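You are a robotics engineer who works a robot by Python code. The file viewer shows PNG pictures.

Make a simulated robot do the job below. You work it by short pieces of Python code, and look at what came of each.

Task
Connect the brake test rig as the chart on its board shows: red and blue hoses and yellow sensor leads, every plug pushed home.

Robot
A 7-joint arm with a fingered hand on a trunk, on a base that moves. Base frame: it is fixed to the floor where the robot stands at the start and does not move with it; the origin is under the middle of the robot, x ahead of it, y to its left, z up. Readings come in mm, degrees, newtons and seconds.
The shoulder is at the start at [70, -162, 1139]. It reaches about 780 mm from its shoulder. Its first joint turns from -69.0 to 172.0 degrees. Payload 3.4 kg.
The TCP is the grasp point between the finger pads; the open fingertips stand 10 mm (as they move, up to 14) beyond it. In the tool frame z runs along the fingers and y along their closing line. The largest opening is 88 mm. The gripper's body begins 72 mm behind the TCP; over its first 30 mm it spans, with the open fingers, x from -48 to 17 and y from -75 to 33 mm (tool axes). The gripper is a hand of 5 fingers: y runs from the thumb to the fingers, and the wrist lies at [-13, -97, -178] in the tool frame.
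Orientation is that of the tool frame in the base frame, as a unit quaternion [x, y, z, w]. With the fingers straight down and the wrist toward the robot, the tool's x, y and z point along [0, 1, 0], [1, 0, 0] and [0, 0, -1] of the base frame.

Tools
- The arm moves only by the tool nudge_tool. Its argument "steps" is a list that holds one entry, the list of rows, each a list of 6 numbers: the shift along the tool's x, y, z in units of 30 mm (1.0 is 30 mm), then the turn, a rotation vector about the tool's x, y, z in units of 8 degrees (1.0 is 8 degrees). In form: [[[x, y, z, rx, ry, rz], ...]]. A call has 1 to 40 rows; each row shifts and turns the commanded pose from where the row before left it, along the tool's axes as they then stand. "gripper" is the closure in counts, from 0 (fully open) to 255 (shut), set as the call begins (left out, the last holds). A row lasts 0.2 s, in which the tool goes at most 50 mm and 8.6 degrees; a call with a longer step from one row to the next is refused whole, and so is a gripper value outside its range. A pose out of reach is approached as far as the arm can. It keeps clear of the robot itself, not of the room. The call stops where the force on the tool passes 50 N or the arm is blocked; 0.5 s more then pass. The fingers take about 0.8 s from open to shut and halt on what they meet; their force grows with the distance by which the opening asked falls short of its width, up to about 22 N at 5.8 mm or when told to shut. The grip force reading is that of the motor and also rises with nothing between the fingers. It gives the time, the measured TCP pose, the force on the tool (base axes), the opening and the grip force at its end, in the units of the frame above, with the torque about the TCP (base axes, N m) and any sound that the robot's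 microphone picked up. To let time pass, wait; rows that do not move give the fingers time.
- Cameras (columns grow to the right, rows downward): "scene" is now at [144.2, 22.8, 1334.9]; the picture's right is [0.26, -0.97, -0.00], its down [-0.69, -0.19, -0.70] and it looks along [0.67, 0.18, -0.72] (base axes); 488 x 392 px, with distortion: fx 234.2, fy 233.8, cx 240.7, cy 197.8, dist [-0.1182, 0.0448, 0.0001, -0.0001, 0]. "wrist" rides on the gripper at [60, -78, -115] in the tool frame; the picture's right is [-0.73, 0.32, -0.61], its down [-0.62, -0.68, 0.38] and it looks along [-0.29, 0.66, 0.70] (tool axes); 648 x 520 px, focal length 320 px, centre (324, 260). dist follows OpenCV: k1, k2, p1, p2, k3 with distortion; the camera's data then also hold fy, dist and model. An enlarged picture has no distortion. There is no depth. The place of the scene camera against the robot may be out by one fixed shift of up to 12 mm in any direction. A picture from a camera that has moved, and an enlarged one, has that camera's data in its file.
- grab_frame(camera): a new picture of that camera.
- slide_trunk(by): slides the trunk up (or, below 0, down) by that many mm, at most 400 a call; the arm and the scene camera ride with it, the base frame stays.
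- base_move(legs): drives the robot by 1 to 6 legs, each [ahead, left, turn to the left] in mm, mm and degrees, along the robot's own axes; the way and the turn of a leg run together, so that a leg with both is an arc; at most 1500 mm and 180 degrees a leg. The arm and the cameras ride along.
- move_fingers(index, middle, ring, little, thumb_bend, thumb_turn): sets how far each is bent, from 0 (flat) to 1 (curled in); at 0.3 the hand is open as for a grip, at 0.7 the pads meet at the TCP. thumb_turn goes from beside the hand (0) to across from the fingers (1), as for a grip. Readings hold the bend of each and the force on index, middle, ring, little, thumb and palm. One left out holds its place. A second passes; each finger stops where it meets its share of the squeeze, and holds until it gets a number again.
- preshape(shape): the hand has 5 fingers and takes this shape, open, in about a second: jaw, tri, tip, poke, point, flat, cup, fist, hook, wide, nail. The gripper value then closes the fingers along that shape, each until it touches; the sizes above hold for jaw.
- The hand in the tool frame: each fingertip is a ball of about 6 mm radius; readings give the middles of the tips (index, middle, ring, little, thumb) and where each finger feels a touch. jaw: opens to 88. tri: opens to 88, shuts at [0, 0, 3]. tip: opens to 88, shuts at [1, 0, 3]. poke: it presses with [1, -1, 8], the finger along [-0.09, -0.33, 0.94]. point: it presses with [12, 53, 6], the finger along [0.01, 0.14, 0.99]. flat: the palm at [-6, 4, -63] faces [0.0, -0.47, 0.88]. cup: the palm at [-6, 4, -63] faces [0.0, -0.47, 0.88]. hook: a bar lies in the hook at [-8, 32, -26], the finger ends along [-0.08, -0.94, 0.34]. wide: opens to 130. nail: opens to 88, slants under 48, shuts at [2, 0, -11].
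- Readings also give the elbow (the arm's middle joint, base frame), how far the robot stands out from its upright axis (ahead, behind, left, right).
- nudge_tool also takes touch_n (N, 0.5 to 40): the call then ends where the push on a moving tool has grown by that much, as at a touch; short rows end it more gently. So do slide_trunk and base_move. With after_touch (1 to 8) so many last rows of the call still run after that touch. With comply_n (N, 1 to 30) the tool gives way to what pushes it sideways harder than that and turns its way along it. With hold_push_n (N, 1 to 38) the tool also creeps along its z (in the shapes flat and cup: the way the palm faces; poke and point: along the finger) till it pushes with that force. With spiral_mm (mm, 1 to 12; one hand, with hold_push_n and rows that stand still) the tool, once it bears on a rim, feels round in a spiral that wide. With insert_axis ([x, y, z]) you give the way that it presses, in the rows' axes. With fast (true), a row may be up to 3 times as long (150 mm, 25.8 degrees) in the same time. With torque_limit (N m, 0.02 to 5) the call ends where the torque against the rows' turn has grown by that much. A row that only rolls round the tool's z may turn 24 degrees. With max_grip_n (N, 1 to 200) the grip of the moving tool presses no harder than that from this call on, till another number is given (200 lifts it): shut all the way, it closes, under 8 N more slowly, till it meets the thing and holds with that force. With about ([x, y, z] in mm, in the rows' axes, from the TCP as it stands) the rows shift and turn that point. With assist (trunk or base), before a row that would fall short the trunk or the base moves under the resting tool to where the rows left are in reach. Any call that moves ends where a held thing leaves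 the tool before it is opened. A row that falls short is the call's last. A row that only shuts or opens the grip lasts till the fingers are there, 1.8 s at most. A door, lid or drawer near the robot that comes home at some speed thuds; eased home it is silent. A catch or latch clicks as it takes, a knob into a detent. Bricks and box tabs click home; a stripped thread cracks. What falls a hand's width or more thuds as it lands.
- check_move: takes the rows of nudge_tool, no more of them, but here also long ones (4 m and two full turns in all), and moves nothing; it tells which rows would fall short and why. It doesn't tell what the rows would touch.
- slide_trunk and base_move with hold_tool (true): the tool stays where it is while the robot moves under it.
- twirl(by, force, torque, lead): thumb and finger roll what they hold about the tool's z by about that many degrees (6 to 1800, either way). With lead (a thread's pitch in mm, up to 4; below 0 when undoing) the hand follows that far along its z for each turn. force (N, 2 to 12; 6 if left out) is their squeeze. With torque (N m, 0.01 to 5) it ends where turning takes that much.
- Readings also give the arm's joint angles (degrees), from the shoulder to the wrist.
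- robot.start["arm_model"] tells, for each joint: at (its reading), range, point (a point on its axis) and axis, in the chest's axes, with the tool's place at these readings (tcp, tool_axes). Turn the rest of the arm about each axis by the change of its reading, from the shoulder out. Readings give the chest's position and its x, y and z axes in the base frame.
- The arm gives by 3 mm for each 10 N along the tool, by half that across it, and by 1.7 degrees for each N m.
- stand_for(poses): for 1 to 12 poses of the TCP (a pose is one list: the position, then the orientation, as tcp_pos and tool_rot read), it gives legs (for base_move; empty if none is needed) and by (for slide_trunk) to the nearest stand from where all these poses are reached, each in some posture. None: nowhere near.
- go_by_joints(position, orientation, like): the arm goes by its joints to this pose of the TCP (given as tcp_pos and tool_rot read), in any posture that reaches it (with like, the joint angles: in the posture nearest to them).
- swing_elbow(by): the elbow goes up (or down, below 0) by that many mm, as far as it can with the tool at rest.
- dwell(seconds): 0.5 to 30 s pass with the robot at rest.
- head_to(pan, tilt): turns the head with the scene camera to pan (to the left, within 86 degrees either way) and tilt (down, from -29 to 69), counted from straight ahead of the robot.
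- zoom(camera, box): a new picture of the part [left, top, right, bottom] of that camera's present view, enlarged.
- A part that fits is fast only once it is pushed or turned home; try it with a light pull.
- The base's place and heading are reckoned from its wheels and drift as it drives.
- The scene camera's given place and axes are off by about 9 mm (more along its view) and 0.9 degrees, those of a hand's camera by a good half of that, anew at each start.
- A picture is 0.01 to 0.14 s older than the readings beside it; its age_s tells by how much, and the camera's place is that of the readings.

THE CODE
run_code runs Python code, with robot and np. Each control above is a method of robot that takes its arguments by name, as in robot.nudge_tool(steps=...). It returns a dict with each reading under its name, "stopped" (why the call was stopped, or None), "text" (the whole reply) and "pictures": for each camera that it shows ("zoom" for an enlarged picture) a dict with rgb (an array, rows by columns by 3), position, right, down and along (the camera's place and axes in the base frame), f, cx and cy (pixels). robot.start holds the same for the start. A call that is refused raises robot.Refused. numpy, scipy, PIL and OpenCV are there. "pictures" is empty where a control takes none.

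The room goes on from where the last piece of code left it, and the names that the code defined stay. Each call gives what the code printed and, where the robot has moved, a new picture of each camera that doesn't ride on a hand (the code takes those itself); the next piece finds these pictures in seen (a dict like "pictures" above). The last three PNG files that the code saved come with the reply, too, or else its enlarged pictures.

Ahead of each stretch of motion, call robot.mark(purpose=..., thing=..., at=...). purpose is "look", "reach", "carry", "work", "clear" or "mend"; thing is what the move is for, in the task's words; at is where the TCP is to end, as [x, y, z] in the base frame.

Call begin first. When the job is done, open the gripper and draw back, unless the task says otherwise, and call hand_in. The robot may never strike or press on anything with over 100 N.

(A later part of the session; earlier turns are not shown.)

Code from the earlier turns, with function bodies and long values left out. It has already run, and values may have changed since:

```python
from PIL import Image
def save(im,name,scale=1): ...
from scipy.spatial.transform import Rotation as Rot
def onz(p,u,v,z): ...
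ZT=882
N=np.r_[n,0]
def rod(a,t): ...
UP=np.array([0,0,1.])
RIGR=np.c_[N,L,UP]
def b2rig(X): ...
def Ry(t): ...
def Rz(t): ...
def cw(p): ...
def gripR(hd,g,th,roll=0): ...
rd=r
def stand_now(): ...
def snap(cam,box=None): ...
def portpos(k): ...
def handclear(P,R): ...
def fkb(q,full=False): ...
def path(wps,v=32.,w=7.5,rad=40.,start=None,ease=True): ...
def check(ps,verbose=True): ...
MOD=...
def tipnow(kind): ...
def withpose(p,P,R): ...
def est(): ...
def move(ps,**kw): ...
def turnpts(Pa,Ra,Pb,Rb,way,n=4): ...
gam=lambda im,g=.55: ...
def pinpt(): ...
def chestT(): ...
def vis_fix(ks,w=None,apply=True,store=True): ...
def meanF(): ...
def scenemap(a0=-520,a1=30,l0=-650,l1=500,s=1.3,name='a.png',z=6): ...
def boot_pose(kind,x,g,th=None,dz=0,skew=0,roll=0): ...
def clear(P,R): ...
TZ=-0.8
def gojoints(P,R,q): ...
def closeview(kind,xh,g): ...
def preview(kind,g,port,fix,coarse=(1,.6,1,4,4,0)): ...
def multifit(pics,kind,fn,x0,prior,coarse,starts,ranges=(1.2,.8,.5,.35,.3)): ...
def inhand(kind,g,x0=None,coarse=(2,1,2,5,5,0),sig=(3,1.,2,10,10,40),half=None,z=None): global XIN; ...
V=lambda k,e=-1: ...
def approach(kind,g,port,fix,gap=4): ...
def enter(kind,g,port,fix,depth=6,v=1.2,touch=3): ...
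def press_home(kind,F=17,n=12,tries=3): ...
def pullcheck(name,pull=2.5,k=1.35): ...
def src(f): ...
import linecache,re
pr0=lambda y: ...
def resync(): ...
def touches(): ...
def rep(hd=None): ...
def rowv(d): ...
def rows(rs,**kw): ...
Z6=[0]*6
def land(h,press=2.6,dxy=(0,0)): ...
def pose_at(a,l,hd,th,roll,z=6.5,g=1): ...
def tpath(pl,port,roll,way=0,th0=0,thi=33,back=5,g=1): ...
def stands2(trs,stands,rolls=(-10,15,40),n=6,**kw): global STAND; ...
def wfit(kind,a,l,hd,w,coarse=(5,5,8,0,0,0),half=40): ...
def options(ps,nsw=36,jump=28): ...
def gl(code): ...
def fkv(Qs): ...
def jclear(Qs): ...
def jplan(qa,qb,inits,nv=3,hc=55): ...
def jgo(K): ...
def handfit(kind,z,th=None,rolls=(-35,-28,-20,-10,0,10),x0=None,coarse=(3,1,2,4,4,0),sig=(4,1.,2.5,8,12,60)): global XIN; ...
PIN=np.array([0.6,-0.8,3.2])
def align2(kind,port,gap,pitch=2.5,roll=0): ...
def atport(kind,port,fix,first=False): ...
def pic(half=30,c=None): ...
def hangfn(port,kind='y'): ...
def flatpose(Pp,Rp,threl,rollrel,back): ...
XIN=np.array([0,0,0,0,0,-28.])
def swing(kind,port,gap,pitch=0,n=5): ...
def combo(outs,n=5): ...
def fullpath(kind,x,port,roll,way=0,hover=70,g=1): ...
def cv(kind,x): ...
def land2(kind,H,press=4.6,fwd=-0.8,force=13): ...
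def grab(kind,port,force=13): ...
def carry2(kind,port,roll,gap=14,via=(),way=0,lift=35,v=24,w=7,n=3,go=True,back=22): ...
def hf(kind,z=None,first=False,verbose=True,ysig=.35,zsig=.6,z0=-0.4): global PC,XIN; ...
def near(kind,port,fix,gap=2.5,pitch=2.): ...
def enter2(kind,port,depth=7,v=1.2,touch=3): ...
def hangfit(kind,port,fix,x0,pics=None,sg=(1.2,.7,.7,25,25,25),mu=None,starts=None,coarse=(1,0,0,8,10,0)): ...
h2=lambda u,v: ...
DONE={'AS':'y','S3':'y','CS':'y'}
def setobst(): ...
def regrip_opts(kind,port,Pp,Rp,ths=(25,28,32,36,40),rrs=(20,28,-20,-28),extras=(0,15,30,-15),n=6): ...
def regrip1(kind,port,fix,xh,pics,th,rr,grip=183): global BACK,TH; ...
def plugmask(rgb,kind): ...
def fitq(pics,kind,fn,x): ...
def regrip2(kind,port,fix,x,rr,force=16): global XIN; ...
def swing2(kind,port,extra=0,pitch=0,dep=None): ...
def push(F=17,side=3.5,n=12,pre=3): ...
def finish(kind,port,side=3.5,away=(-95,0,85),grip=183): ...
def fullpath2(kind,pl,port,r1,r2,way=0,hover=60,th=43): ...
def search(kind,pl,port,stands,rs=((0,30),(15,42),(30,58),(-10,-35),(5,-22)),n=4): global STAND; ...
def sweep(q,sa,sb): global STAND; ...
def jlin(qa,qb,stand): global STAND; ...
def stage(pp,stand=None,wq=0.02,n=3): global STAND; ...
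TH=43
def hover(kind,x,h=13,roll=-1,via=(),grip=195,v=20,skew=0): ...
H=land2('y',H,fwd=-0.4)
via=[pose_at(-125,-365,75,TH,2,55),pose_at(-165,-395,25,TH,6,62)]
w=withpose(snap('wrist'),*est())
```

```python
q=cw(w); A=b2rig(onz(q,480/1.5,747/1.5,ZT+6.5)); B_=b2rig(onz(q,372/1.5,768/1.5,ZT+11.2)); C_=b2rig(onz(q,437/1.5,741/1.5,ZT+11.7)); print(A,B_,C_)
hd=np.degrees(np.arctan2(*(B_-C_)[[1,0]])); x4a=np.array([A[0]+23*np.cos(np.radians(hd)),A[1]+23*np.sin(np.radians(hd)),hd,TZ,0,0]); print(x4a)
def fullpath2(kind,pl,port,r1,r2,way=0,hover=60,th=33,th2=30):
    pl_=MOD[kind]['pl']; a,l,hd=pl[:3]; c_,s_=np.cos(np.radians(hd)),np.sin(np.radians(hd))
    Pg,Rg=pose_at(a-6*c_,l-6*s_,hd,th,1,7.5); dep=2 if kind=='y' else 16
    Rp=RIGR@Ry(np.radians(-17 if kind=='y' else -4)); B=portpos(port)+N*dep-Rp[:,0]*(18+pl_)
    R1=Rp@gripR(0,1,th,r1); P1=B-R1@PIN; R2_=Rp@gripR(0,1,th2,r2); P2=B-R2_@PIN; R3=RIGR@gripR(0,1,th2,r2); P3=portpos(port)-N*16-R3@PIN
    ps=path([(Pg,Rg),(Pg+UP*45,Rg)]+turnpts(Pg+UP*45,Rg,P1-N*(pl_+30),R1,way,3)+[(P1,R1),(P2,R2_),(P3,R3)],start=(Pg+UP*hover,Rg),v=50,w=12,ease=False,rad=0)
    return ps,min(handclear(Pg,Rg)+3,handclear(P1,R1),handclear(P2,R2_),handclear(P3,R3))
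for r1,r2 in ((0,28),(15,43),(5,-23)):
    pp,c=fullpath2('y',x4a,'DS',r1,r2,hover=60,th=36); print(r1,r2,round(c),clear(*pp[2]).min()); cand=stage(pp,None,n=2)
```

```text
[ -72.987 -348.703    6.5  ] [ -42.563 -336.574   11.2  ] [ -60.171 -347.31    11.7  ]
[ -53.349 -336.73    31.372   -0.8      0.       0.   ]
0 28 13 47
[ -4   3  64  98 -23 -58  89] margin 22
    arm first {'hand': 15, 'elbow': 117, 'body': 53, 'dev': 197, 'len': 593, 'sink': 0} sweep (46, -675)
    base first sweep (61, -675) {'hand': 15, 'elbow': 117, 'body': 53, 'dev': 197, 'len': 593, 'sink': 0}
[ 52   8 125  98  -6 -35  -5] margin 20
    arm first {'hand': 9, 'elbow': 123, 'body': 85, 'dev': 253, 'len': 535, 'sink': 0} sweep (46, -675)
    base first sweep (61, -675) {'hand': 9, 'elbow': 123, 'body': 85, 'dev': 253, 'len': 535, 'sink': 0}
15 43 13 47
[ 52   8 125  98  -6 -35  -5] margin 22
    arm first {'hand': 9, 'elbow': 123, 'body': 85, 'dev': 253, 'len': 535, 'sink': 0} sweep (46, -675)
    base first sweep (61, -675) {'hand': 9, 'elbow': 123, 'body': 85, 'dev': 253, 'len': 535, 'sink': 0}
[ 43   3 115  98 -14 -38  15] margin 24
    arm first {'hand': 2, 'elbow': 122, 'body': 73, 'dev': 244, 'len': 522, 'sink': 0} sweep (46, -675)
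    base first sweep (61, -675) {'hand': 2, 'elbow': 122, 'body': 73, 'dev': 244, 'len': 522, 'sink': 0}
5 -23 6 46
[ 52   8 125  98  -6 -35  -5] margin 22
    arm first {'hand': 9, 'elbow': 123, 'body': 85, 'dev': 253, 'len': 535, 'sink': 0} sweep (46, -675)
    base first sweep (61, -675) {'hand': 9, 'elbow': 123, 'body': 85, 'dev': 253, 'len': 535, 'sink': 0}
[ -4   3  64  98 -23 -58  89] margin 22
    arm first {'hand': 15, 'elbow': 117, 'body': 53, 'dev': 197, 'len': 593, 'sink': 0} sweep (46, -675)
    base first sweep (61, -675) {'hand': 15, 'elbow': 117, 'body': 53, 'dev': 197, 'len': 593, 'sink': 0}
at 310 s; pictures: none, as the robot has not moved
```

```python
TH=36; BACK=6; PIN=np.array([0.6,-0.8,3.2])
pp,c=fullpath2('y',x4a,'DS',0,28,hover=75,th=36); pp=[(pp[0][0]-N*20,pp[0][1])]+pp; cand=stage(pp,None,n=2,wq=.01)
qn=np.array(rd['joint angles']); Ks=[jplan(qn,qb,[[qn+(qb-qn)*t for t in (.33,.67)]]) for qb in cand]
```

```text
[ 55   6 126 106  -4 -39  -7] margin 20
    arm first {'hand': 24, 'elbow': 123, 'body': 82, 'dev': 262, 'len': 547, 'sink': 0} sweep (66, -675)
    base first sweep (61, -675) {'hand': 24, 'elbow': 123, 'body': 82, 'dev': 262, 'len': 547, 'sink': 0}
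[ 45   0 116 106 -12 -41  13] margin 20
    arm first {'hand': 16, 'elbow': 122, 'body': 67, 'dev': 248, 'len': 531, 'sink': 0} sweep (66, -675)
    base first sweep (61, -675) {'hand': 16, 'elbow': 122, 'body': 67, 'dev': 248, 'len': 531, 'sink': 0}
cost [521] len 215 clear hand/elbow/body 54.0 118.0 19.0
   [ -9  10  56  93 148  80 -44] [ -69. -411.   63.]
   [ 23  -7  87  87  90  41 -36] [ -76. -380.   78.]
   [ 39 -10 115  97  37  -3 -22] [ -93. -359.   79.]
   [ 55   6 126 106  -4 -39  -7] [ -77. -345.   84.]
cost [532] len 217 clear hand/elbow/body 54.0 118.0 20.0
   [ -9  10  56  93 148  80 -44] [ -69. -411.   63.]
   [ 22  -6  86  85  88  42 -31] [ -74. -377.   78.]
   [ 31 -12 110  97  35  -5 -10] [ -92. -362.   78.]
   [ 45   0 116 106 -12 -41  13] [ -77. -345.   84.]
at 310 s; pictures: none, as the robot has not moved
```

```python
robot.mark(purpose='mend',thing='pick up the dropped yellow plug for RUEDA D S',at=boot_pose('y',x4a,1)[0].tolist())
if jgo(Ks[0]):
    H=hover('y',x4a,h=20,roll=1,grip=192); print(H['x'])
```

```text
meas-plan [-0.1  1.8 -0.1] t 311.6 tcp(rig) [ -75.7 -378.    76.9] F(rig) [ 0.8 -1.   0.2] w 0.0 gf 13.0 ff [0.0, 0.0, 0.0, 0.0, 0.0, 0.1] q [4, -2, 62, 87, 108, 63, -32]
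meas-plan [-0.4 -0.7  0.2] t 314.9 tcp(rig) [ -94.7 -359.3   79.4] F(rig) [-0.4 -0.4  0.4] w 0.0 gf 12.8 ff [0.0, 0.0, 0.1, 0.0, 0.1, 0.0] q [59, 7, 144, 97, 73, -33, -83]
OFF 60.26564306352128
at 315 s; pictures: scene
```

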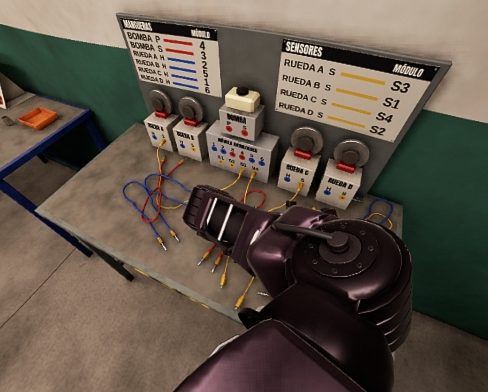

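```python
qn=np.array(rd['joint angles']); qb=Ks[0][-1]; j=jlin(qn,qb,None); print(j)
if j['hand']>25:
    gojoints(*fkb(qb),qb)
    H=hover('y',x4a,h=20,roll=1,grip=192); print(H['x'])
```

```text
{'hand': 56, 'elbow': 177, 'body': 149, 'dev': 5, 'len': 55, 'sink': 0}
meas-plan [ 0.1 -0.5  0.7] t 316.9 tcp(rig) [ -77.  -343.8   84.7] F(rig) [ 0.3  0.7 -0.6] w 0.0 gf 12.9 ff [0.0, 0.1, 0.0, 0.1, 0.1, 0.0] q [54, 5, 124, 106, -5, -39, -5]
7 rows; hand clearance 8.3 | every row is in reach
meas-plan [ 2.4  0.2 -0.5] 0.39 t 318.5 tcp(rig) [ -57.3 -341.8   26.5] F(rig) [ 0.4 -0.2  0.3] w 22.1 gf 0.1 ff [0.1, 0.0, 0.1, 0.0, 0.0, 0.0] q [47, 7, 126, 90, -2, -29, -4]
   46.2 [ 1.22  1.29 -1.12  2.89  4.92 -4.14]
   46.0 [ 1.21  1.3  -1.1   2.92  4.95 -4.11]
   45.6 [ 1.21  1.3  -1.07  3.04  4.84 -3.98]
boot - pinch (along,left,up) [  0.98   0.39 -20.29] yaw 3.1
[ -52.128 -335.438   34.261   -1.923    0.       0.   ]
at 318 s; pictures: scene, a.png
```

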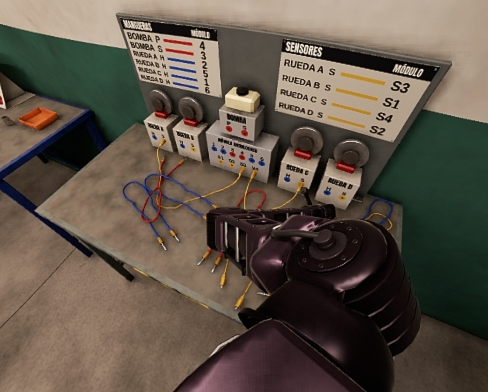

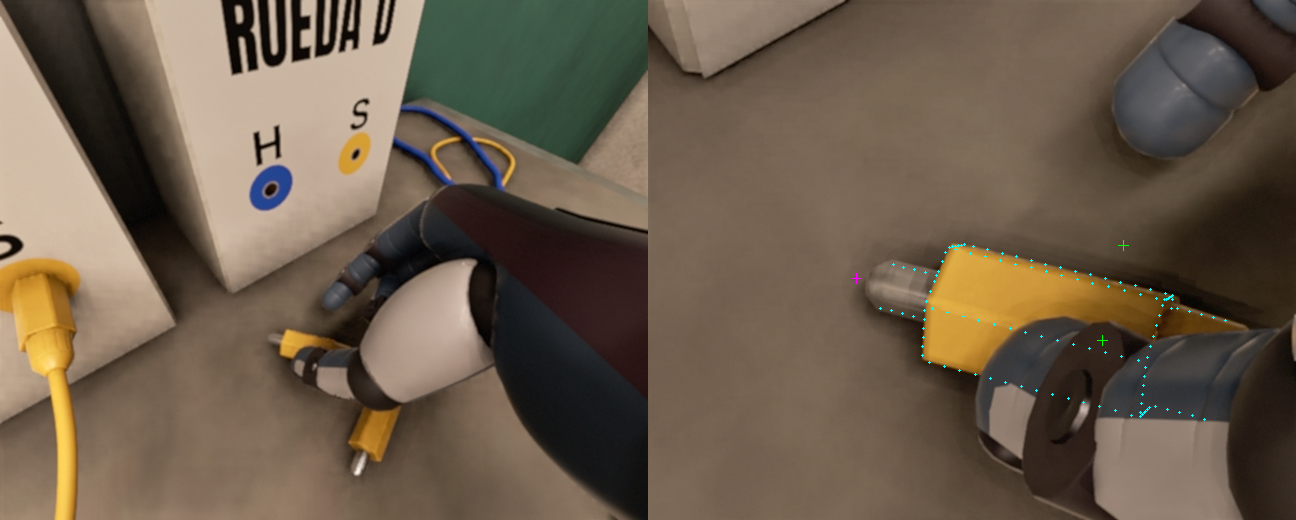

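```python
def land3(kind,H,press=3.0,fwd=0,force=8,droll=0):
    """index to the table beside the hexagon"""
    P,R=est(); pp_=pinpt(); hv=RIGR@np.array([np.cos(np.radians(H['hd'])),np.sin(np.radians(H['hd'])),0])
    D=rod(hv,np.radians(droll))@Rz(np.radians(H['dy'] if abs(H['dy'])>1.5 else 0)); ft=np.array(rd['fingertips'])
    Pn=H['B']+hv*fwd+D@(P-pp_); zi=min(b2rig(Pn+D@R@ft[0])[2]-7.3,b2rig(Pn+D@R@ft[4])[2]-8.3)-TZ; Pn=Pn-UP*zi
    n=max(1,int(np.ceil((P[2]-Pn[2]-2)/7))); ps=[(P,R)]
    for i in range(1,n+1):
        u=min(1,i/max(n-1,1)); ps.append((np.r_[(P+(Pn-P)*u)[:2],P[2]+(Pn[2]+2-P[2])*i/n],Rot.from_rotvec(Rot.from_matrix(D).as_rotvec()*u).as_matrix()@R))
    ps+=[(Pn-UP*press*.2,D@R)]+[(Pn-UP*press,D@R)]*3
    move(ps,max_grip_n=force); rep(H['hd']); return cv(kind,H['x'])
H['x'][3]=TZ
H2=land3('y',H,droll=4)
```

```text
meas-plan [-1.6 -1.6  3.1] 0.33 t 320.3 tcp(rig) [ -58.8 -342.7   10.1] F(rig) [ 1.7 -0.3  6.2] w 21.2 gf 0.0 ff [6.7, 0.1, 0.0, 0.1, 0.1, 0.0] q [44, 9, 126, 86, -1, -34, -4]
   mean F(rig) [ 0.6 -0.4  5.9]
   > touch: [[-2.8, 16.3, 9.3], -, -, -, -]
  tip 0 [ 0.9 16.7  3. ] z 7.96 touch(along,left,up) [ 0.7  1.  -7.2] f 6.7
  tip 4 [ -0.2 -18.3   2.3] z 10.84 touch(along,left,up) None f 0.1
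   52.4 [-1.39  0.46  0.26 -0.61  6.75 -0.52]
   52.4 [-1.39  0.46  0.27 -0.62  6.76 -0.52]
   38.5 [-2.02  0.73  1.48 -1.35  8.25 -0.25]
boot - pinch (along,left,up) [ 1.16  2.12 -2.43] yaw -0.5
at 320 s; pictures: scene, a.png
```

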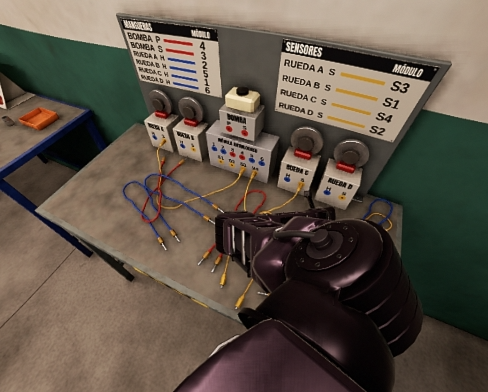

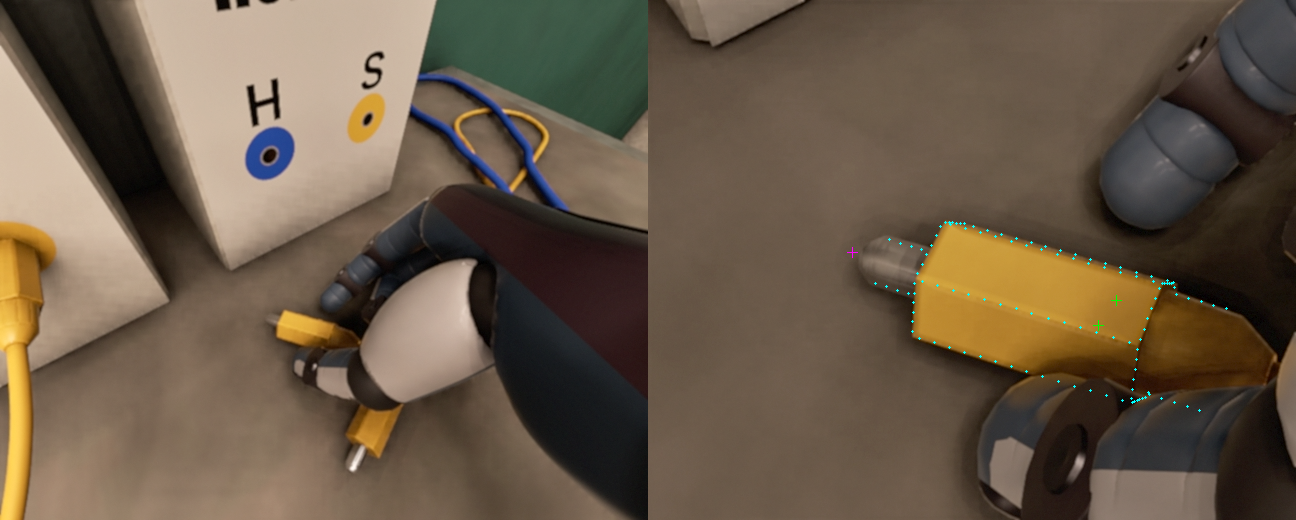

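```python
rows([rowv(Rz(np.radians(H2['hd']))@np.array([0,1.2,0]))]+[Z6]*4,gripper=255,max_grip_n=8); rep(H2['hd']); i1=hf('y',first=True,zsig=1.5,z0=-1)
robot.mark(purpose='carry',thing='yellow plug to RUEDA D S',at=(portpos('DS')-N*28).tolist())
rows([rowv((0,0,3)),rowv((0,0,4)),rowv((0,0,7))]); rep(H2['hd']); i2=hf('y',first=True,zsig=1.5,z0=-1)
save(np.hstack([i1,i2]),'a.png')
```

```text
t 321.8 tcp(rig) [ -60.2 -342.     9.2] F(rig) [ 0.5 -1.1  4.4] w 12.2 gf 8.3 ff [10.0, 0.0, 0.0, 0.1, 6.2, 0.0] q [44, 9, 126, 86, -1, -34, -4]
   mean F(rig) [ 1.1 -1.3  4.7]
   > touch: [[-1.1, 8.2, 5.2], -, -, -, [-0.2, -5.5, 3.4]]
  tip 0 [1.3 9.6 3. ] z 7.1499999999999995 touch(along,left,up) [-0.7  1.7 -3.1] f 10.0
  tip 4 [ -0.4 -11.4   1.7] z 9.010000000000002 touch(along,left,up) [ 1.2 -5.8 -1.8] f 6.2
   55.4 [  0.   -0.    0.6  -1.4   2.7 -17.3] tip [ -34.2 -325.4    4.8]
plug axis [ 0.838  0.544 -0.049] centre [ -53.  -337.6    5.9] in tool [4.8 1.  7. ]
  PC [-0.32  0.85  3.72]
t 323.2 tcp(rig) [ -60.8 -340.3   20.9] F(rig) [0.9 0.5 0.2] w 12.5 gf 3.9 ff [2.4, 0.0, 0.0, 0.1, 2.4, 0.0] q [46, 9, 126, 90, -2, -36, -4]
   > touch: [[0.8, 6.8, 2.2], -, -, -, [-0.6, -6.0, 2.6]]
  tip 0 [ 0.  11.3  2.9] z 19.09 touch(along,left,up) [0.2 4.4 1.4] f 2.4
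  tip 4 [ -0.4 -11.4   1.7] z 21.84 touch(along,left,up) [ 0.4 -5.3 -1.3] f 2.4
   61.7 [  0.5  -0.1   0.   -3.1   3.3 -16. ] tip [ -35.2 -324.5   17.9]
plug axis [ 0.851  0.522 -0.063] centre [ -54.3 -336.2   19.3] in tool [5.1 0.9 6.5]
  PC [0.01 0.44 2.37]
at 323 s; pictures: scene, a.png
```

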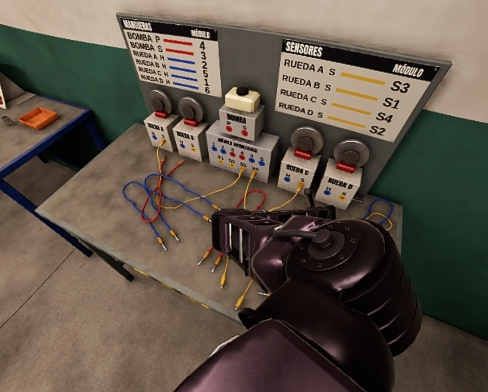

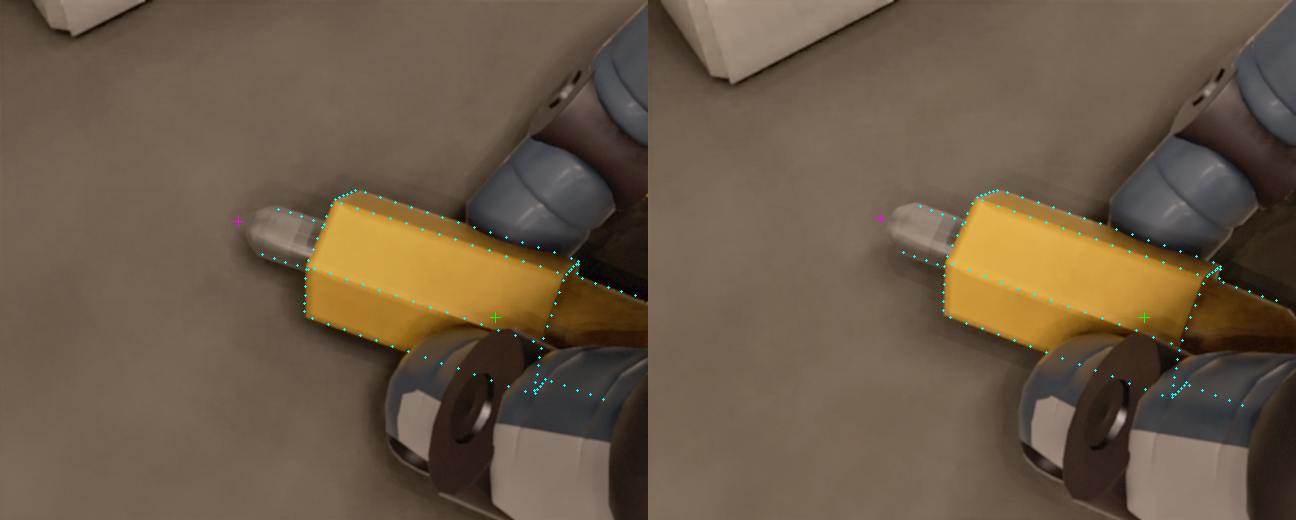

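```python
rows([rowv((0,0,.5))]*4,gripper=255,max_grip_n=18); rep(H2['hd']); i2=hf('y',zsig=1.5,z0=0)
save(i2,'a.png',1.5)
```

```text
t 324.4 tcp(rig) [ -60.4 -338.9   23.4] F(rig) [-0.7 -0.2 -0.7] w 9.8 gf 8.4 ff [6.4, 0.0, 0.1, 0.1, 6.5, 0.1] q [46, 9, 126, 90, -3, -36, -3]
   > touch: [[1.0, 6.0, 3.2], -, -, -, [-1.1, -5.6, 2.8]]
  tip 0 [1.3 9.7 3.2] z 21.490000000000002 touch(along,left,up) [-0.3  3.7  0.2] f 6.4
  tip 4 [ 0.  -9.6  1.5] z 23.82 touch(along,left,up) [-0.1 -3.8 -2. ] f 6.5
   60.1 [  0.3  -0.1   0.5   1.2   3.2 -18.5] tip [ -35.6 -322.1   20.2]
plug axis [ 0.81   0.584 -0.055] centre [ -53.7 -335.1   21.4] in tool [5.3 0.3 6.2]
  PC [0.1  0.38 2.64]
at 324 s; pictures: scene, a.png
```

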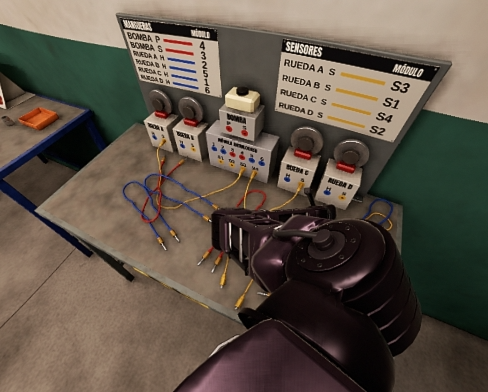

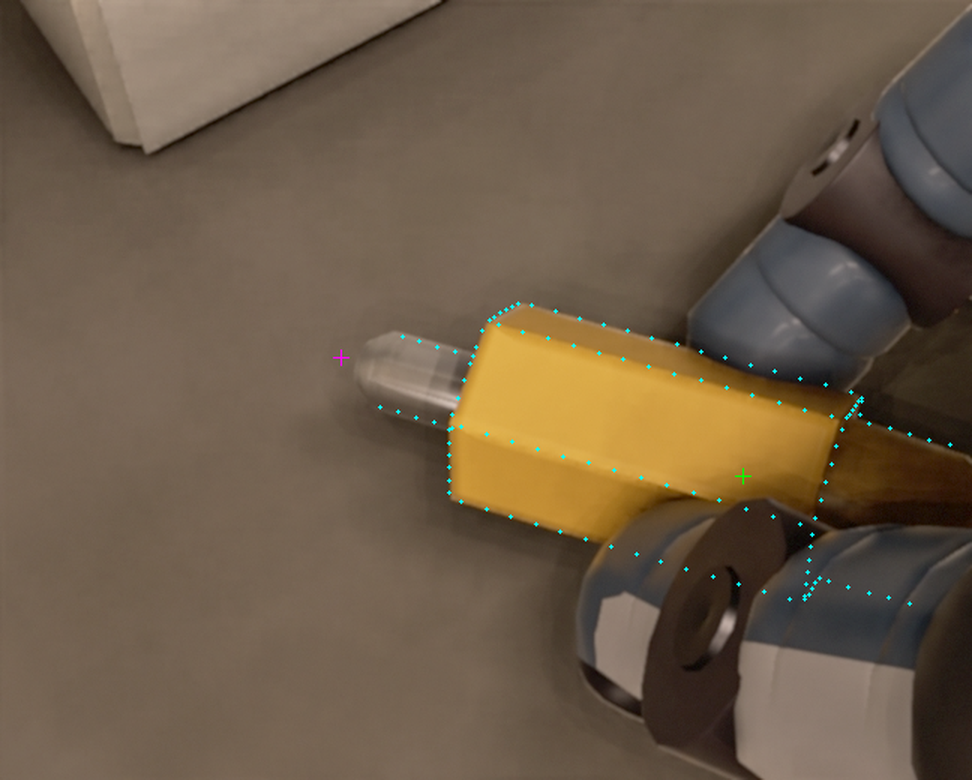

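```python
if carry2('y','DS',12,gap=12,lift=25,v=16,back=14,n=2):
    w=withpose(snap('wrist'),*est()); vis_fix(['DS','DH'],w); i2=hf('y',zsig=1.2,z0=0); print(tipnow('y')-b2rig(portpos('DS'))); save(np.hstack([gam(w['rgb'],.8),i2]),'a.png')
```

```text
10 rows, clear 17 margin 28 every row is in reach
meas-plan [-0.8 -0.1  0.3] 0.18 t 326.5 tcp(rig) [ -43.  -408.7   60.6] F(rig) [ 0.6 -0.7 -1.1] w 8.6 gf 8.6 ff [6.7, 0.1, 0.1, 0.0, 6.6, 0.0] q [67, 29, 140, 90, -24, -17, 11]
   > touch: [[1.6, 7.0, 3.4], -, -, -, [-0.7, -6.4, 3.6]]
  tip 0 [1.3 9.7 3.2] z 57.57 touch(along,left,up) [0.4 2.6 0.6] f 6.7
  tip 4 [ -0.1 -10.4   2.8] z 61.23 touch(along,left,up) [-0.1 -3.7 -1.8] f 6.6
  hole DS off(l,z) [-0.58  3.26] r 3.15 46
  hole DH off(l,z) [-1.97  3.23] r 3.62 46
  fix [-1.36  1.7  -0.15]
   49.8 [  0.1  -0.    0.3  -1.2   2.2 -18.8] tip [ -14.  -407.9   58. ]
plug axis [ 0.999 -0.038 -0.016] centre [ -36.4 -407.1   58.3] in tool [5.3 0.5 6.5]
  PC [0.3  0.33 2.99]
[-13.986   0.556   0.059]
at 326 s; pictures: scene, a.png
```

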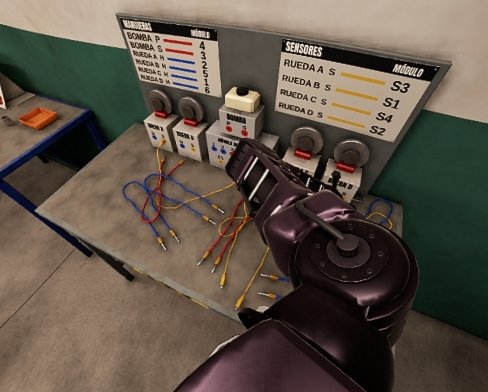

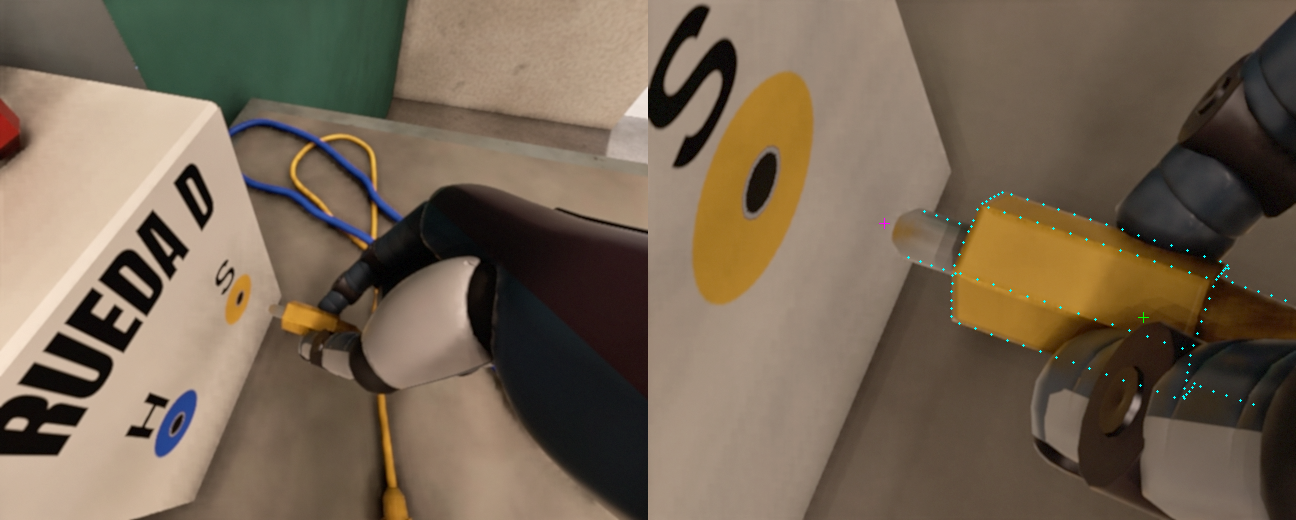

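```python
def atport(kind,port,fix,first=False):
    w=withpose(snap('wrist'),*est()); vis_fix(list(fix),w,store=False); im=hf(kind,first=first,zsig=1.2,z0=0 if first else XIN[2]*.7); print('  tip-port',(tipnow(kind)-b2rig(portpos(port))).round(2)); return w,im
i1=near('y','DS',['DH'],gap=3,pitch=0)
enter2('y','DS'); i2=pic(); save(np.hstack([i1,i2]),'a.png')
```

```text
meas-plan [ 1.6 -1.7 -1. ] 0.19 t 327.5 tcp(rig) [ -31.7 -410.8   58.8] F(rig) [ 0.1 -0.2 -0.2] w 8.6 gf 7.9 ff [6.5, 0.0, 0.0, 0.1, 6.6, 0.0] q [64, 29, 140, 88, -23, -19, 10]
   > touch: [[0.6, 7.2, 2.6], -, -, -, [-0.3, -5.8, 2.4]]
  hole DS off(l,z) [-0.29  1.45] r 3.19 40
  hole DH off(l,z) [-0.72  1.39] r 3.68 43
  fix [-0.42  0.64 -0.34]
   49.0 [  0.2   0.    0.1  -1.9   3.3 -19.2] tip [  -2.8 -408.8   56.6]
plug axis [ 1.   -0.01 -0.02] centre [ -25.2 -408.5   57. ] in tool [5.2 0.6 6.7]
  PC [0.32 0.43 2.89]
  tip-port [-2.84 -0.28 -1.33]
STOPPED: stopped in row 9: the force on the tool changed by as much as was asked; the commanded pose now lies on the row's line, as far along as the tool got
meas-plan [-2.1 -2.2 -0.3] 0.1 t 329.9 tcp(rig) [ -25.5 -410.3   61.1] F(rig) [-1.2  0.6 -0.3] w 8.6 gf 15.4 ff [13.3, 0.0, 0.1, 0.0, 13.3, 0.0] q [65, 30, 140, 86, -24, -18, 10]
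   > touch: [[0.2, 6.0, 2.2], -, -, -, [-0.5, -6.4, 2.9]]
  tip 0 [0.9 8.8 2.7] z 57.55 touch(along,left,up) [-0.9  2.7  0.5] f 13.3
  tip 4 [  0.4 -11.1   2.1] z 61.87 touch(along,left,up) [-0.1 -4.4 -2.1] f 13.3
at 330 s; pictures: scene, a.png
```

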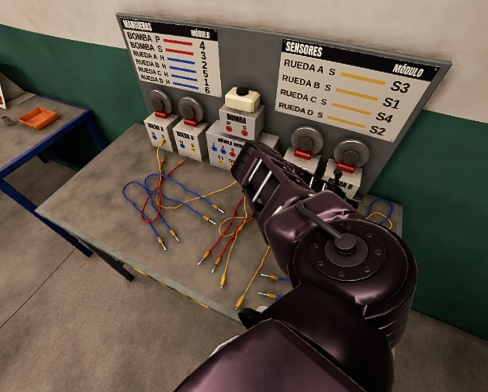

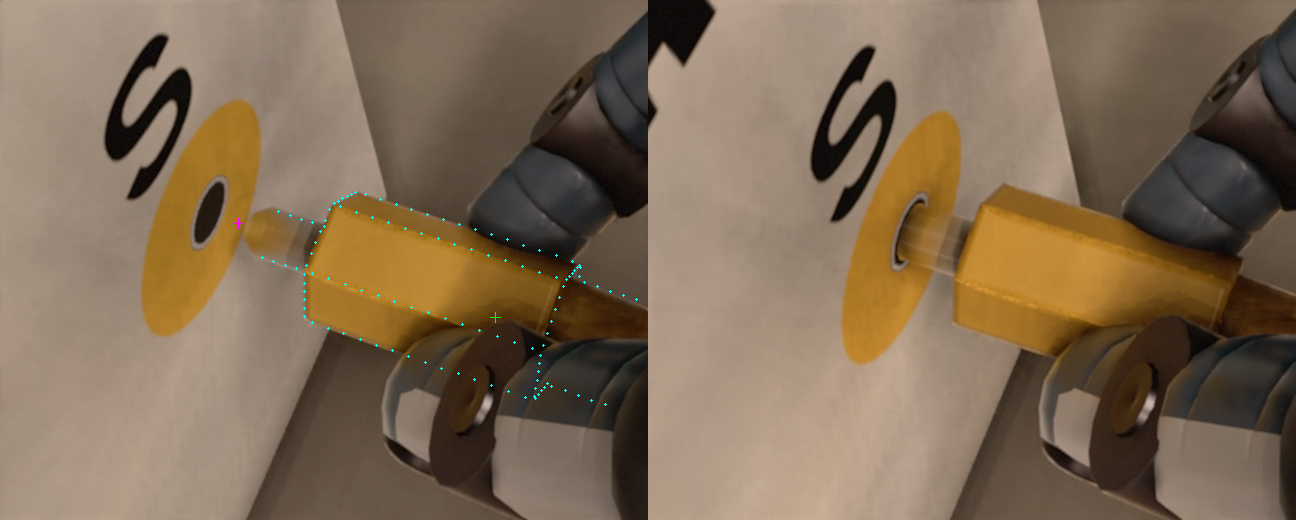

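```python
def finish(kind,port,side=3.5,away=(-95,0,85),grip=183):
    P,R=est(); Fm=-(np.array(rd['ft_force'])@N)
    robot.mark(purpose='work',thing='light pull on the plug in '+port,at=(P-N*3).tolist())
    v=np.array(rowv((-(Fm*.85+.3)/4,0,0))); v[1]+=side*.6/4/30
    rows([v.tolist()]*4+[Z6]*2); Fp=meanF()[0]
    if Fp<1.8: rows([rowv((-(3-Fp)/1.7,0,0))]+[Z6]*2); Fp=meanF()[0]
    im=pic(30,portpos(port)-N*12); print('PULL',round(Fp,1))
    if Fp<1.0: save(im,'a.png'); return False
    P,R=est(); Pe=P+RIGR@np.array(away,float); robot.mark(purpose='clear',thing='plug in '+port,at=Pe.tolist()); P1=P+N*Fp/3
    ps=[(P,R),(P1,R),(P1,R)]+path([(P1-R[:,2]*25,R),(Pe,R)],start=(P1,R),v=28,rad=15)[1:]
    if check(ps): move(ps,gripper=grip)
    DONE[port]=kind; setobst(); w=snap('wrist'); save(np.hstack([im,gam(w['rgb'],.8)]),'a.png'); return True
ok=push(side=4)
if ok: finish('y','DS',side=4,away=(-85,20,75))
else: save(pic(),'a.png',1.5)
```

```text
t 332.6 tcp(rig) [ -15.8 -409.6   62.8] F(rig) [-14.3  -1.2  -1.2] w 8.5 gf 18.0 ff [17.5, 0.0, 0.0, 0.0, 15.4, 0.0] q [66, 33, 141, 83, -27, -14, 10]
   mean F(rig) [-12.2  -0.9  -0.6]
   > touch: [[0.3, 6.9, 2.4], -, -, -, [-1.3, -5.0, 1.9]]
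   > heard: snap
  tip 0 [1.5 9.6 2.7] z 60.29 touch(along,left,up) [-1.2  2.7  0.1] f 17.5
  tip 4 [-1.5 -8.7  2.2] z 62.61 touch(along,left,up) [ 0.  -3.7 -0.4] f 15.4
t 334.1 tcp(rig) [ -19.4 -409.3   60. ] F(rig) [4.3 0.9 0.9] w 8.7 gf 17.9 ff [14.8, 0.1, 0.0, 0.0, 15.8, 0.1] q [65, 31, 140, 86, -24, -17, 10]
   mean F(rig) [2.8 0.1 0.3]
   > touch: [[1.6, 5.8, 2.8], -, -, -, [2.3, -5.1, 3.0]]
PULL 2.8
9 rows; hand clearance 15.6 | every row is in reach
meas-plan [-3.3  0.1  0.6] 0.08 t 337.4 tcp(rig) [-108.2 -387.2  134.3] F(rig) [-0.4 -0.5  0.4] w 26.5 gf 0.0 ff [0.0, 0.0, 0.0, 0.0, 0.0, 0.0] q [76, 15, 132, 118, -19, -33, 8]
at 337 s; pictures: scene, a.png
```

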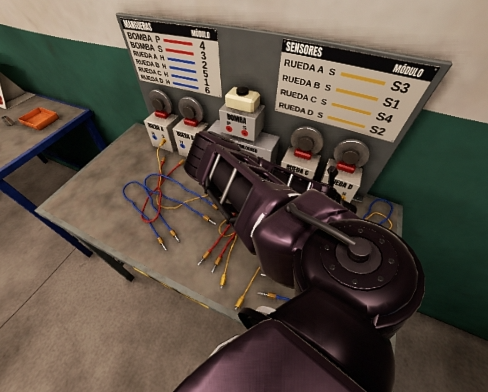

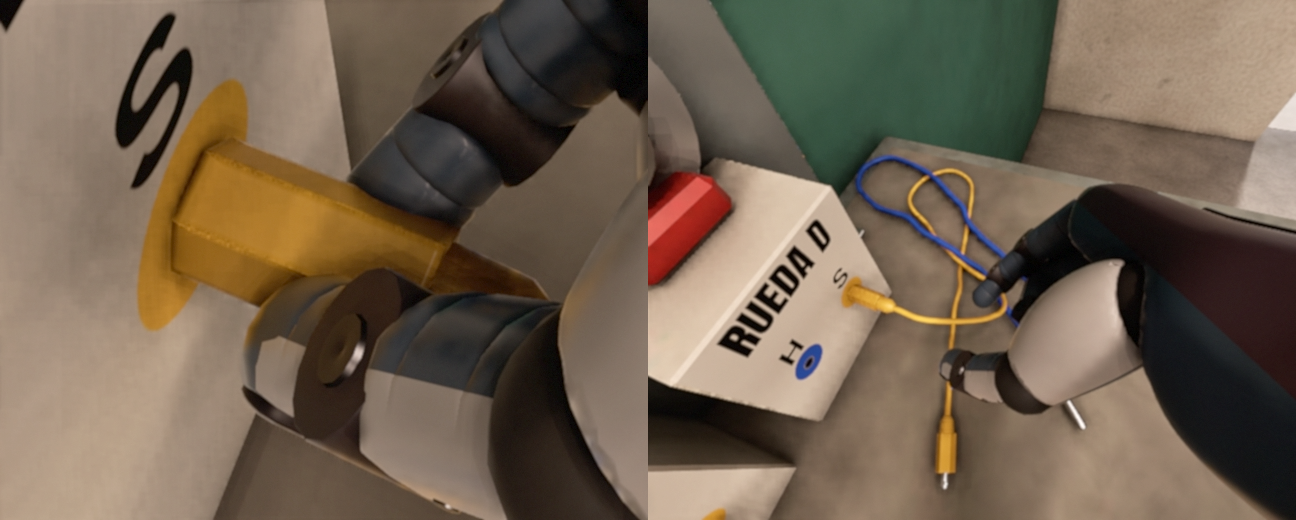

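```python
w=withpose(snap('wrist'),*est()); vis_fix(['DH'],w); w=withpose(w,*est()); q=cw(w)
def guess(q,ufront,uback,z=6):
    A=b2rig(onz(q,*ufront,ZT+z)); B=b2rig(onz(q,*uback,ZT+z)); return (A+B)[0]/2,(A+B)[1]/2,np.degrees(np.arctan2(*(A-B)[[1,0]]))
g_=guess(q,(945-648,489),(947-648,417)); print(g_)
x4b,i1=wfit('y',*g_,w); save(i1,'a.png')
# S2 part only: from the drive pose to the socket
def portpath(kind,port,r1,r2,th=35,th2=36):
    pl_=MOD[kind]['pl']; dep=2 if kind=='y' else 16; Rp=RIGR@Ry(np.radians(-17 if kind=='y' else -4)); B=portpos(port)+N*dep-Rp[:,0]*(18+pl_)
    R1=Rp@gripR(0,1,th,r1); P1=B-R1@PIN; R2_=Rp@gripR(0,1,th2,r2); P2=B-R2_@PIN; R3=RIGR@gripR(0,1,th2,r2); P3=portpos(port)-N*16-R3@PIN
    return [(P1-N*(pl_+30),R1),(P1,R1),(P2,R2_),(P3,R3)],[round(handclear(*p)) for p in ((P1,R1),(P2,R2_),(P3,R3))]
for r1,r2 in ((0,28),(5,-23),(-10,18)):
    wp,c=portpath('y','S2',r1,r2); print(r1,r2,c)
    for st in ((-680,-75,75,500),(-680,-75,75,420),(-680,-75,60,420),(-680,0,60,420),(-680,-75,60,500),(-680,0,45,420)):
        STAND=st; pp=path(wp,start=pose_at(-140,0,30,35,0,55),v=40,w=10,ease=False,rad=0); Q,val=options(pp,nsw=72,jump=26); STAND=None
        if len(Q): k=Q[:,2]>30; i=np.nonzero(k)[0][val[k].argmax()]; print('   ',st,round(val[i]),Q[i].round().astype(int))
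```

```text
hole DH off(l,z) [-1.92  2.47] r 3.6 47
  fix [-1.02  1.95 -0.74]
(np.float64(-98.83085302614202), np.float64(-335.69734730618086), np.float64(110.44775531732043))
   88.6 [ -98.86 -335.05  110.     -0.78   -2.19   -0.11]
   88.6 [ -98.86 -335.05  110.     -0.78   -2.21   -0.11]
   88.6 [ -98.86 -335.05  109.99   -0.78   -2.2    -0.11]
0 28 [6, -1, -1]
    (-680, -75, 75, 500) 11 [-16   0  43 108 -32 -70 112]
    (-680, -75, 75, 420) 16 [ 67  -5 127 123  -5 -39 -11]
    (-680, -75, 60, 420) 4 [ 78 -18 130 120   5 -29 -29]
    (-680, 0, 60, 420) 11 [ 70 -10 128 125   3 -45 -26]
    (-680, -75, 60, 500) 5 [ 66 -17 131 105  18 -23 -34]
    (-680, 0, 45, 420) -5 [ 77 -26 129 121   7 -36 -35]
5 -23 [5, 17, 15]
    (-680, -75, 75, 420) 14 [ 64  -7 124 123  -9 -40  -4]
    (-680, -75, 60, 420) 5 [ 81 -16 134 120  11 -30 -38]
    (-680, 0, 60, 420) 15 [ 73  -7 132 125   6 -45 -33]
    (-680, 0, 45, 420) -2 [  83  -20  137  121 -165   37  130]
-10 18 [10, 1, 2]
    (-680, -75, 75, 500) 17 [ 56  -6 129 108   3 -30  -9]
    (-680, -75, 75, 420) 17 [ 67  -5 127 123  -5 -39 -11]
    (-680, -75, 60, 420) 1 [ 74 -21 126 120  -1 -29 -19]
    (-680, 0, 60, 420) 8 [ 63 -15 121 125  -3 -45 -13]
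    (-680, -75, 60, 500) 3 [ 63 -19 127 105  11 -22 -23]
    (-680, 0, 45, 420) -7 [ 88 -14 145 121  22 -40 -64]
at 337 s; pictures: a.png
```

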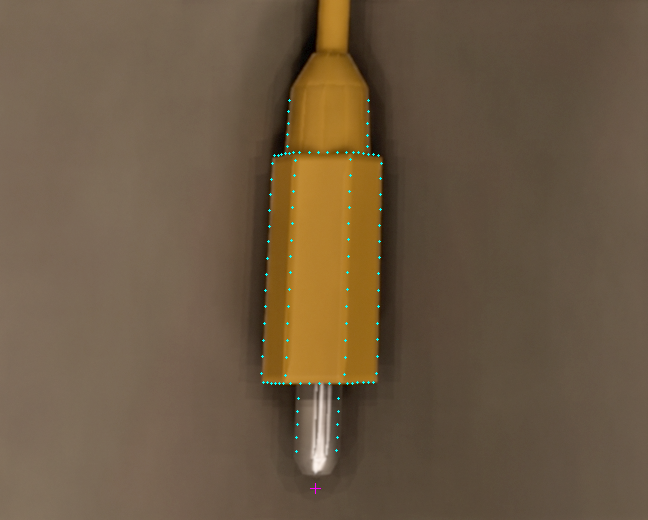

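```python
s0=stand_now(); TH=35; BACK=6
Pg,Rg=boot_pose('y',x4b,1,roll=0); print(clear(Pg,Rg).min())
wp,c=portpath('y','S2',5,-23)
for zz in (499,460,420,380):
    best=[]
    for l_ in (0,75,150):
        for h_ in (45,60,75):
            st=(-680,l_,h_,zz); Pe,Re=pose_at(-140,5,25,35,0,55)
            STAND=st; c1,R1=chestT(); Q,val=options(path(wp,start=(Pe,Re),v=40,w=10,ease=False,rad=0),nsw=48,jump=26)
            STAND=tuple(s0[:3])+(zz,); c0,R0=chestT(); Pp_,Rp_=c0+R0@R1.T@(Pe-c1),R0@R1.T@Re
            Q2,v2=options(path([(Pg,Rg),(Pg+UP*25,Rg),(Pp_,Rp_)],start=(Pg+UP*60,Rg),v=40,w=10,ease=False,rad=0),nsw=48,jump=26); STAND=None
            if len(Q) and len(Q2):
                k=Q[:,2]>30;k2=Q2[:,2]>30
                if k.any() and k2.any(): best.append((round(min(val[k].max(),v2[k2].max())),st,round(val[k].max()),round(v2[k2].max()),b2rig(Pp_).round().tolist(),Q[k][val[k].argmax()].round().astype(int).tolist(),Q2[k2][v2[k2].argmax()].round().astype(int).tolist()))
    for b in sorted(best,reverse=True)[:3]: print(b)
```

```text
0
(17, (-680, 75, 60, 499), 18, 17, [-137.0, -309.0, 56.0], [51, -5, 128, 110, 9, -41, -17], [-49, 34, 44, 78, 107, -31, -15])
(16, (-680, 150, 45, 499), 16, 23, [-136.0, -237.0, 56.0], [55, -7, 127, 107, 12, -46, -31], [-42, 28, 52, 78, 94, -41, -12])
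(13, (-680, 150, 75, 499), 13, 22, [-138.0, -526.0, 56.0], [-52, 9, 47, 103, -10, -54, 133], [-42, 28, 52, 78, 94, -41, -12])
(19, (-680, 150, 75, 460), 22, 19, [-138.0, -526.0, 56.0], [21, 4, 125, 111, 5, -59, 16], [-44, 27, 58, 86, 87, -46, -3])
(19, (-680, 150, 60, 460), 23, 19, [-118.0, -381.0, 56.0], [42, 1, 123, 115, 4, -56, -7], [-44, 27, 58, 86, 87, -46, -3])
(18, (-680, 150, 45, 460), 18, 18, [-136.0, -237.0, 56.0], [-16, 1, 44, 115, -16, -63, 86], [-48, 29, 54, 86, 92, -40, -3])
(17, (-680, 150, 75, 420), 17, 17, [-138.0, -526.0, 56.0], [-44, 0, 67, 118, 1, -64, 104], [-44, 26, 64, 93, 83, -52, 4])
(12, (-680, 150, 60, 420), 18, 12, [-118.0, -381.0, 56.0], [47, 4, 122, 122, 0, -63, -9], [-49, 28, 61, 93, 87, -46, 4])
(10, (-680, 150, 45, 420), 14, 10, [-136.0, -237.0, 56.0], [61, -9, 120, 122, 0, -56, -22], [-54, 31, 58, 93, 92, -40, 5])
(12, (-680, 150, 60, 380), 14, 12, [-118.0, -381.0, 56.0], [73, 22, 132, 128, -3, -67, -42], [151, 70, 101, 99, -77, -64, -113])
(9, (-680, 75, 75, 380), 14, 9, [-137.0, -451.0, 56.0], [47, 9, 123, 130, -8, -66, 1], [137, 69, 109, 99, -73, -70, -112])
(8, (-680, 150, 75, 380), 8, 11, [-138.0, -526.0, 56.0], [58, 38, 138, 124, -5, -73, -33], [-50, 28, 67, 99, 84, -52, 10])
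at 337 s; pictures: none, as the robot has not moved
```

```python
TH=32
for sk in (0,-12,-20): print(sk,clear(*boot_pose('y',x4b,1,roll=0,skew=sk))[:9])
Pg,Rg=boot_pose('y',x4b,1,roll=0,skew=-14); Pp_,Rp_=pose_at(-137,-309,40,32,0,55)
pp=path([(Pg,Rg),(Pg+UP*25,Rg),(Pp_,Rp_)],start=(Pg+UP*70-N*15,Rg),v=40,w=10,ease=False,rad=0); cand=stage(pp,None,n=3)
```

```text
0 [104  61  17   3  10  42  13  37  32]
-12 [110  76  30   7  24  42  13  37  28]
-20 [110  78  39  12  34  42  13  37  27]
[-16   8  79  95  51 -64  -1] margin 15
    arm first {'hand': 0, 'elbow': 124, 'body': 78, 'dev': 134, 'len': 395, 'sink': 0} sweep (41, -675)
    base first sweep (95, -675) {'hand': 0, 'elbow': 124, 'body': 78, 'dev': 134, 'len': 395, 'sink': 0}
[-33  13  63  95  58 -48  13] margin 15
    arm first {'hand': -10, 'elbow': 131, 'body': 105, 'dev': 178, 'len': 567, 'sink': 0} sweep (41, -675)
    base first sweep (95, -675) {'hand': -10, 'elbow': 131, 'body': 105, 'dev': 178, 'len': 567, 'sink': 0}
[-47  23  49  95  61 -31  29] margin 15
    arm first {'hand': -2, 'elbow': 143, 'body': 137, 'dev': 228, 'len': 768, 'sink': 0} sweep (41, -675)
    base first sweep (95, -675) {'hand': -2, 'elbow': 143, 'body': 137, 'dev': 228, 'len': 768, 'sink': 0}
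at 337 s; pictures: none, as the robot has not moved
```

```python
s_=src(jplan).replace("bounds=[(lo+8,hi-8) for lo,hi in QR]*len(V0)","bounds=[(lo+8 if j!=1 else 2,hi-8) for j,(lo,hi) in enumerate(QR)]*len(V0)").replace("np.maximum(20-b,0)","np.maximum(50-b,0)")
def defsrc(s_,nm):
    linecache.cache[nm]=(len(s_),None,s_.splitlines(True),nm); exec(compile(s_,nm,'exec'),globals())
defsrc(s_,'codejplan')
def jroute(qb,nv=None):
    qn=np.array(rd['joint angles']); j=jlin(qn,qb,None); h0=min(jclear(np.array([qn,qb]))[0])
    if j['hand']>=min(45,h0-3) and j['dev']<110 and j['elbow']>40 and j['body']>30 and j['sink']<25: print('direct',j); return np.array([qn,qb])
    nv=nv or (1 if np.abs(qb-qn).max()<130 else 2)
    return jplan(qn,qb,[[qn+(qb-qn)*(i+1)/(nv+1) for i in range(nv)]])
def jgo(K):
    for i,k in enumerate(K[1:]):
        qn=np.array(rd['joint angles']); j=jlin(qn,k,None); j0=jlin(K[i],k,None)
        if j['hand']<min(25,j0['hand']-8): print('UNSAFE',j); return False
        gojoints(*fkb(k),k)
        if rd.get('stopped'): return False
    e=np.abs(np.array(rd['joint angles'])-K[-1]).max()
    if e>25: print('posture differs by',e)
    return True
K=jroute(cand[0])
robot.mark(purpose='reach',thing='yellow sensor lead, plug for S2',at=Pg.tolist())
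if jgo(K): H=hover('y',x4b,h=14,roll=0,grip=192,skew=-14)
```

```text
cost [455] len 210 clear hand/elbow/body 51.0 118.0 47.0
   [ 76  15 132 118 -19 -33   8] [-110. -386.  137.]
   [ 14   2 114 110  37 -73  -8] [-102. -397.  133.]
   [-16   8  79  95  51 -64  -1] [-108. -343.   78.]
meas-plan [ 0.4 -0.2 -0.5] t 340.4 tcp(rig) [-101.2 -397.5  133.3] F(rig) [ 0.8 -0.5 -0.2] w 26.3 gf 0.0 ff [0.0, 0.0, 0.0, 0.0, 0.0, 0.1] q [12, 1, 112, 110, 38, -71, -6]
meas-plan [-1.1 -0.7  0.8] t 341.9 tcp(rig) [-110.3 -344.9   79.5] F(rig) [-0.1  0.1  0.6] w 26.3 gf 0.0 ff [0.0, 0.1, 0.1, 0.0, 0.0, 0.0] q [-18, 7, 78, 96, 51, -63, 0]
5 rows; hand clearance 8.2 | every row is in reach
meas-plan [ 2.  -0.4 -0.9] 0.31 t 343.1 tcp(rig) [ -94.  -343.4   20.7] F(rig) [ 0.9  0.9 -1. ] w 21.2 gf 0.1 ff [0.0, 0.0, 0.0, 0.0, 0.0, 0.0] q [-15, 10, 76, 80, 54, -54, -10]
   55.8 [ 0.67 -0.2  -2.06  0.47 -0.09  1.59]
   55.8 [ 0.67 -0.2  -2.07  0.47 -0.09  1.59]
   55.8 [ 0.67 -0.2  -2.07  0.47 -0.09  1.6 ]
boot - pinch (along,left,up) [  1.43   1.04 -15.86] yaw 14.7
at 343 s; pictures: scene, a.png
```

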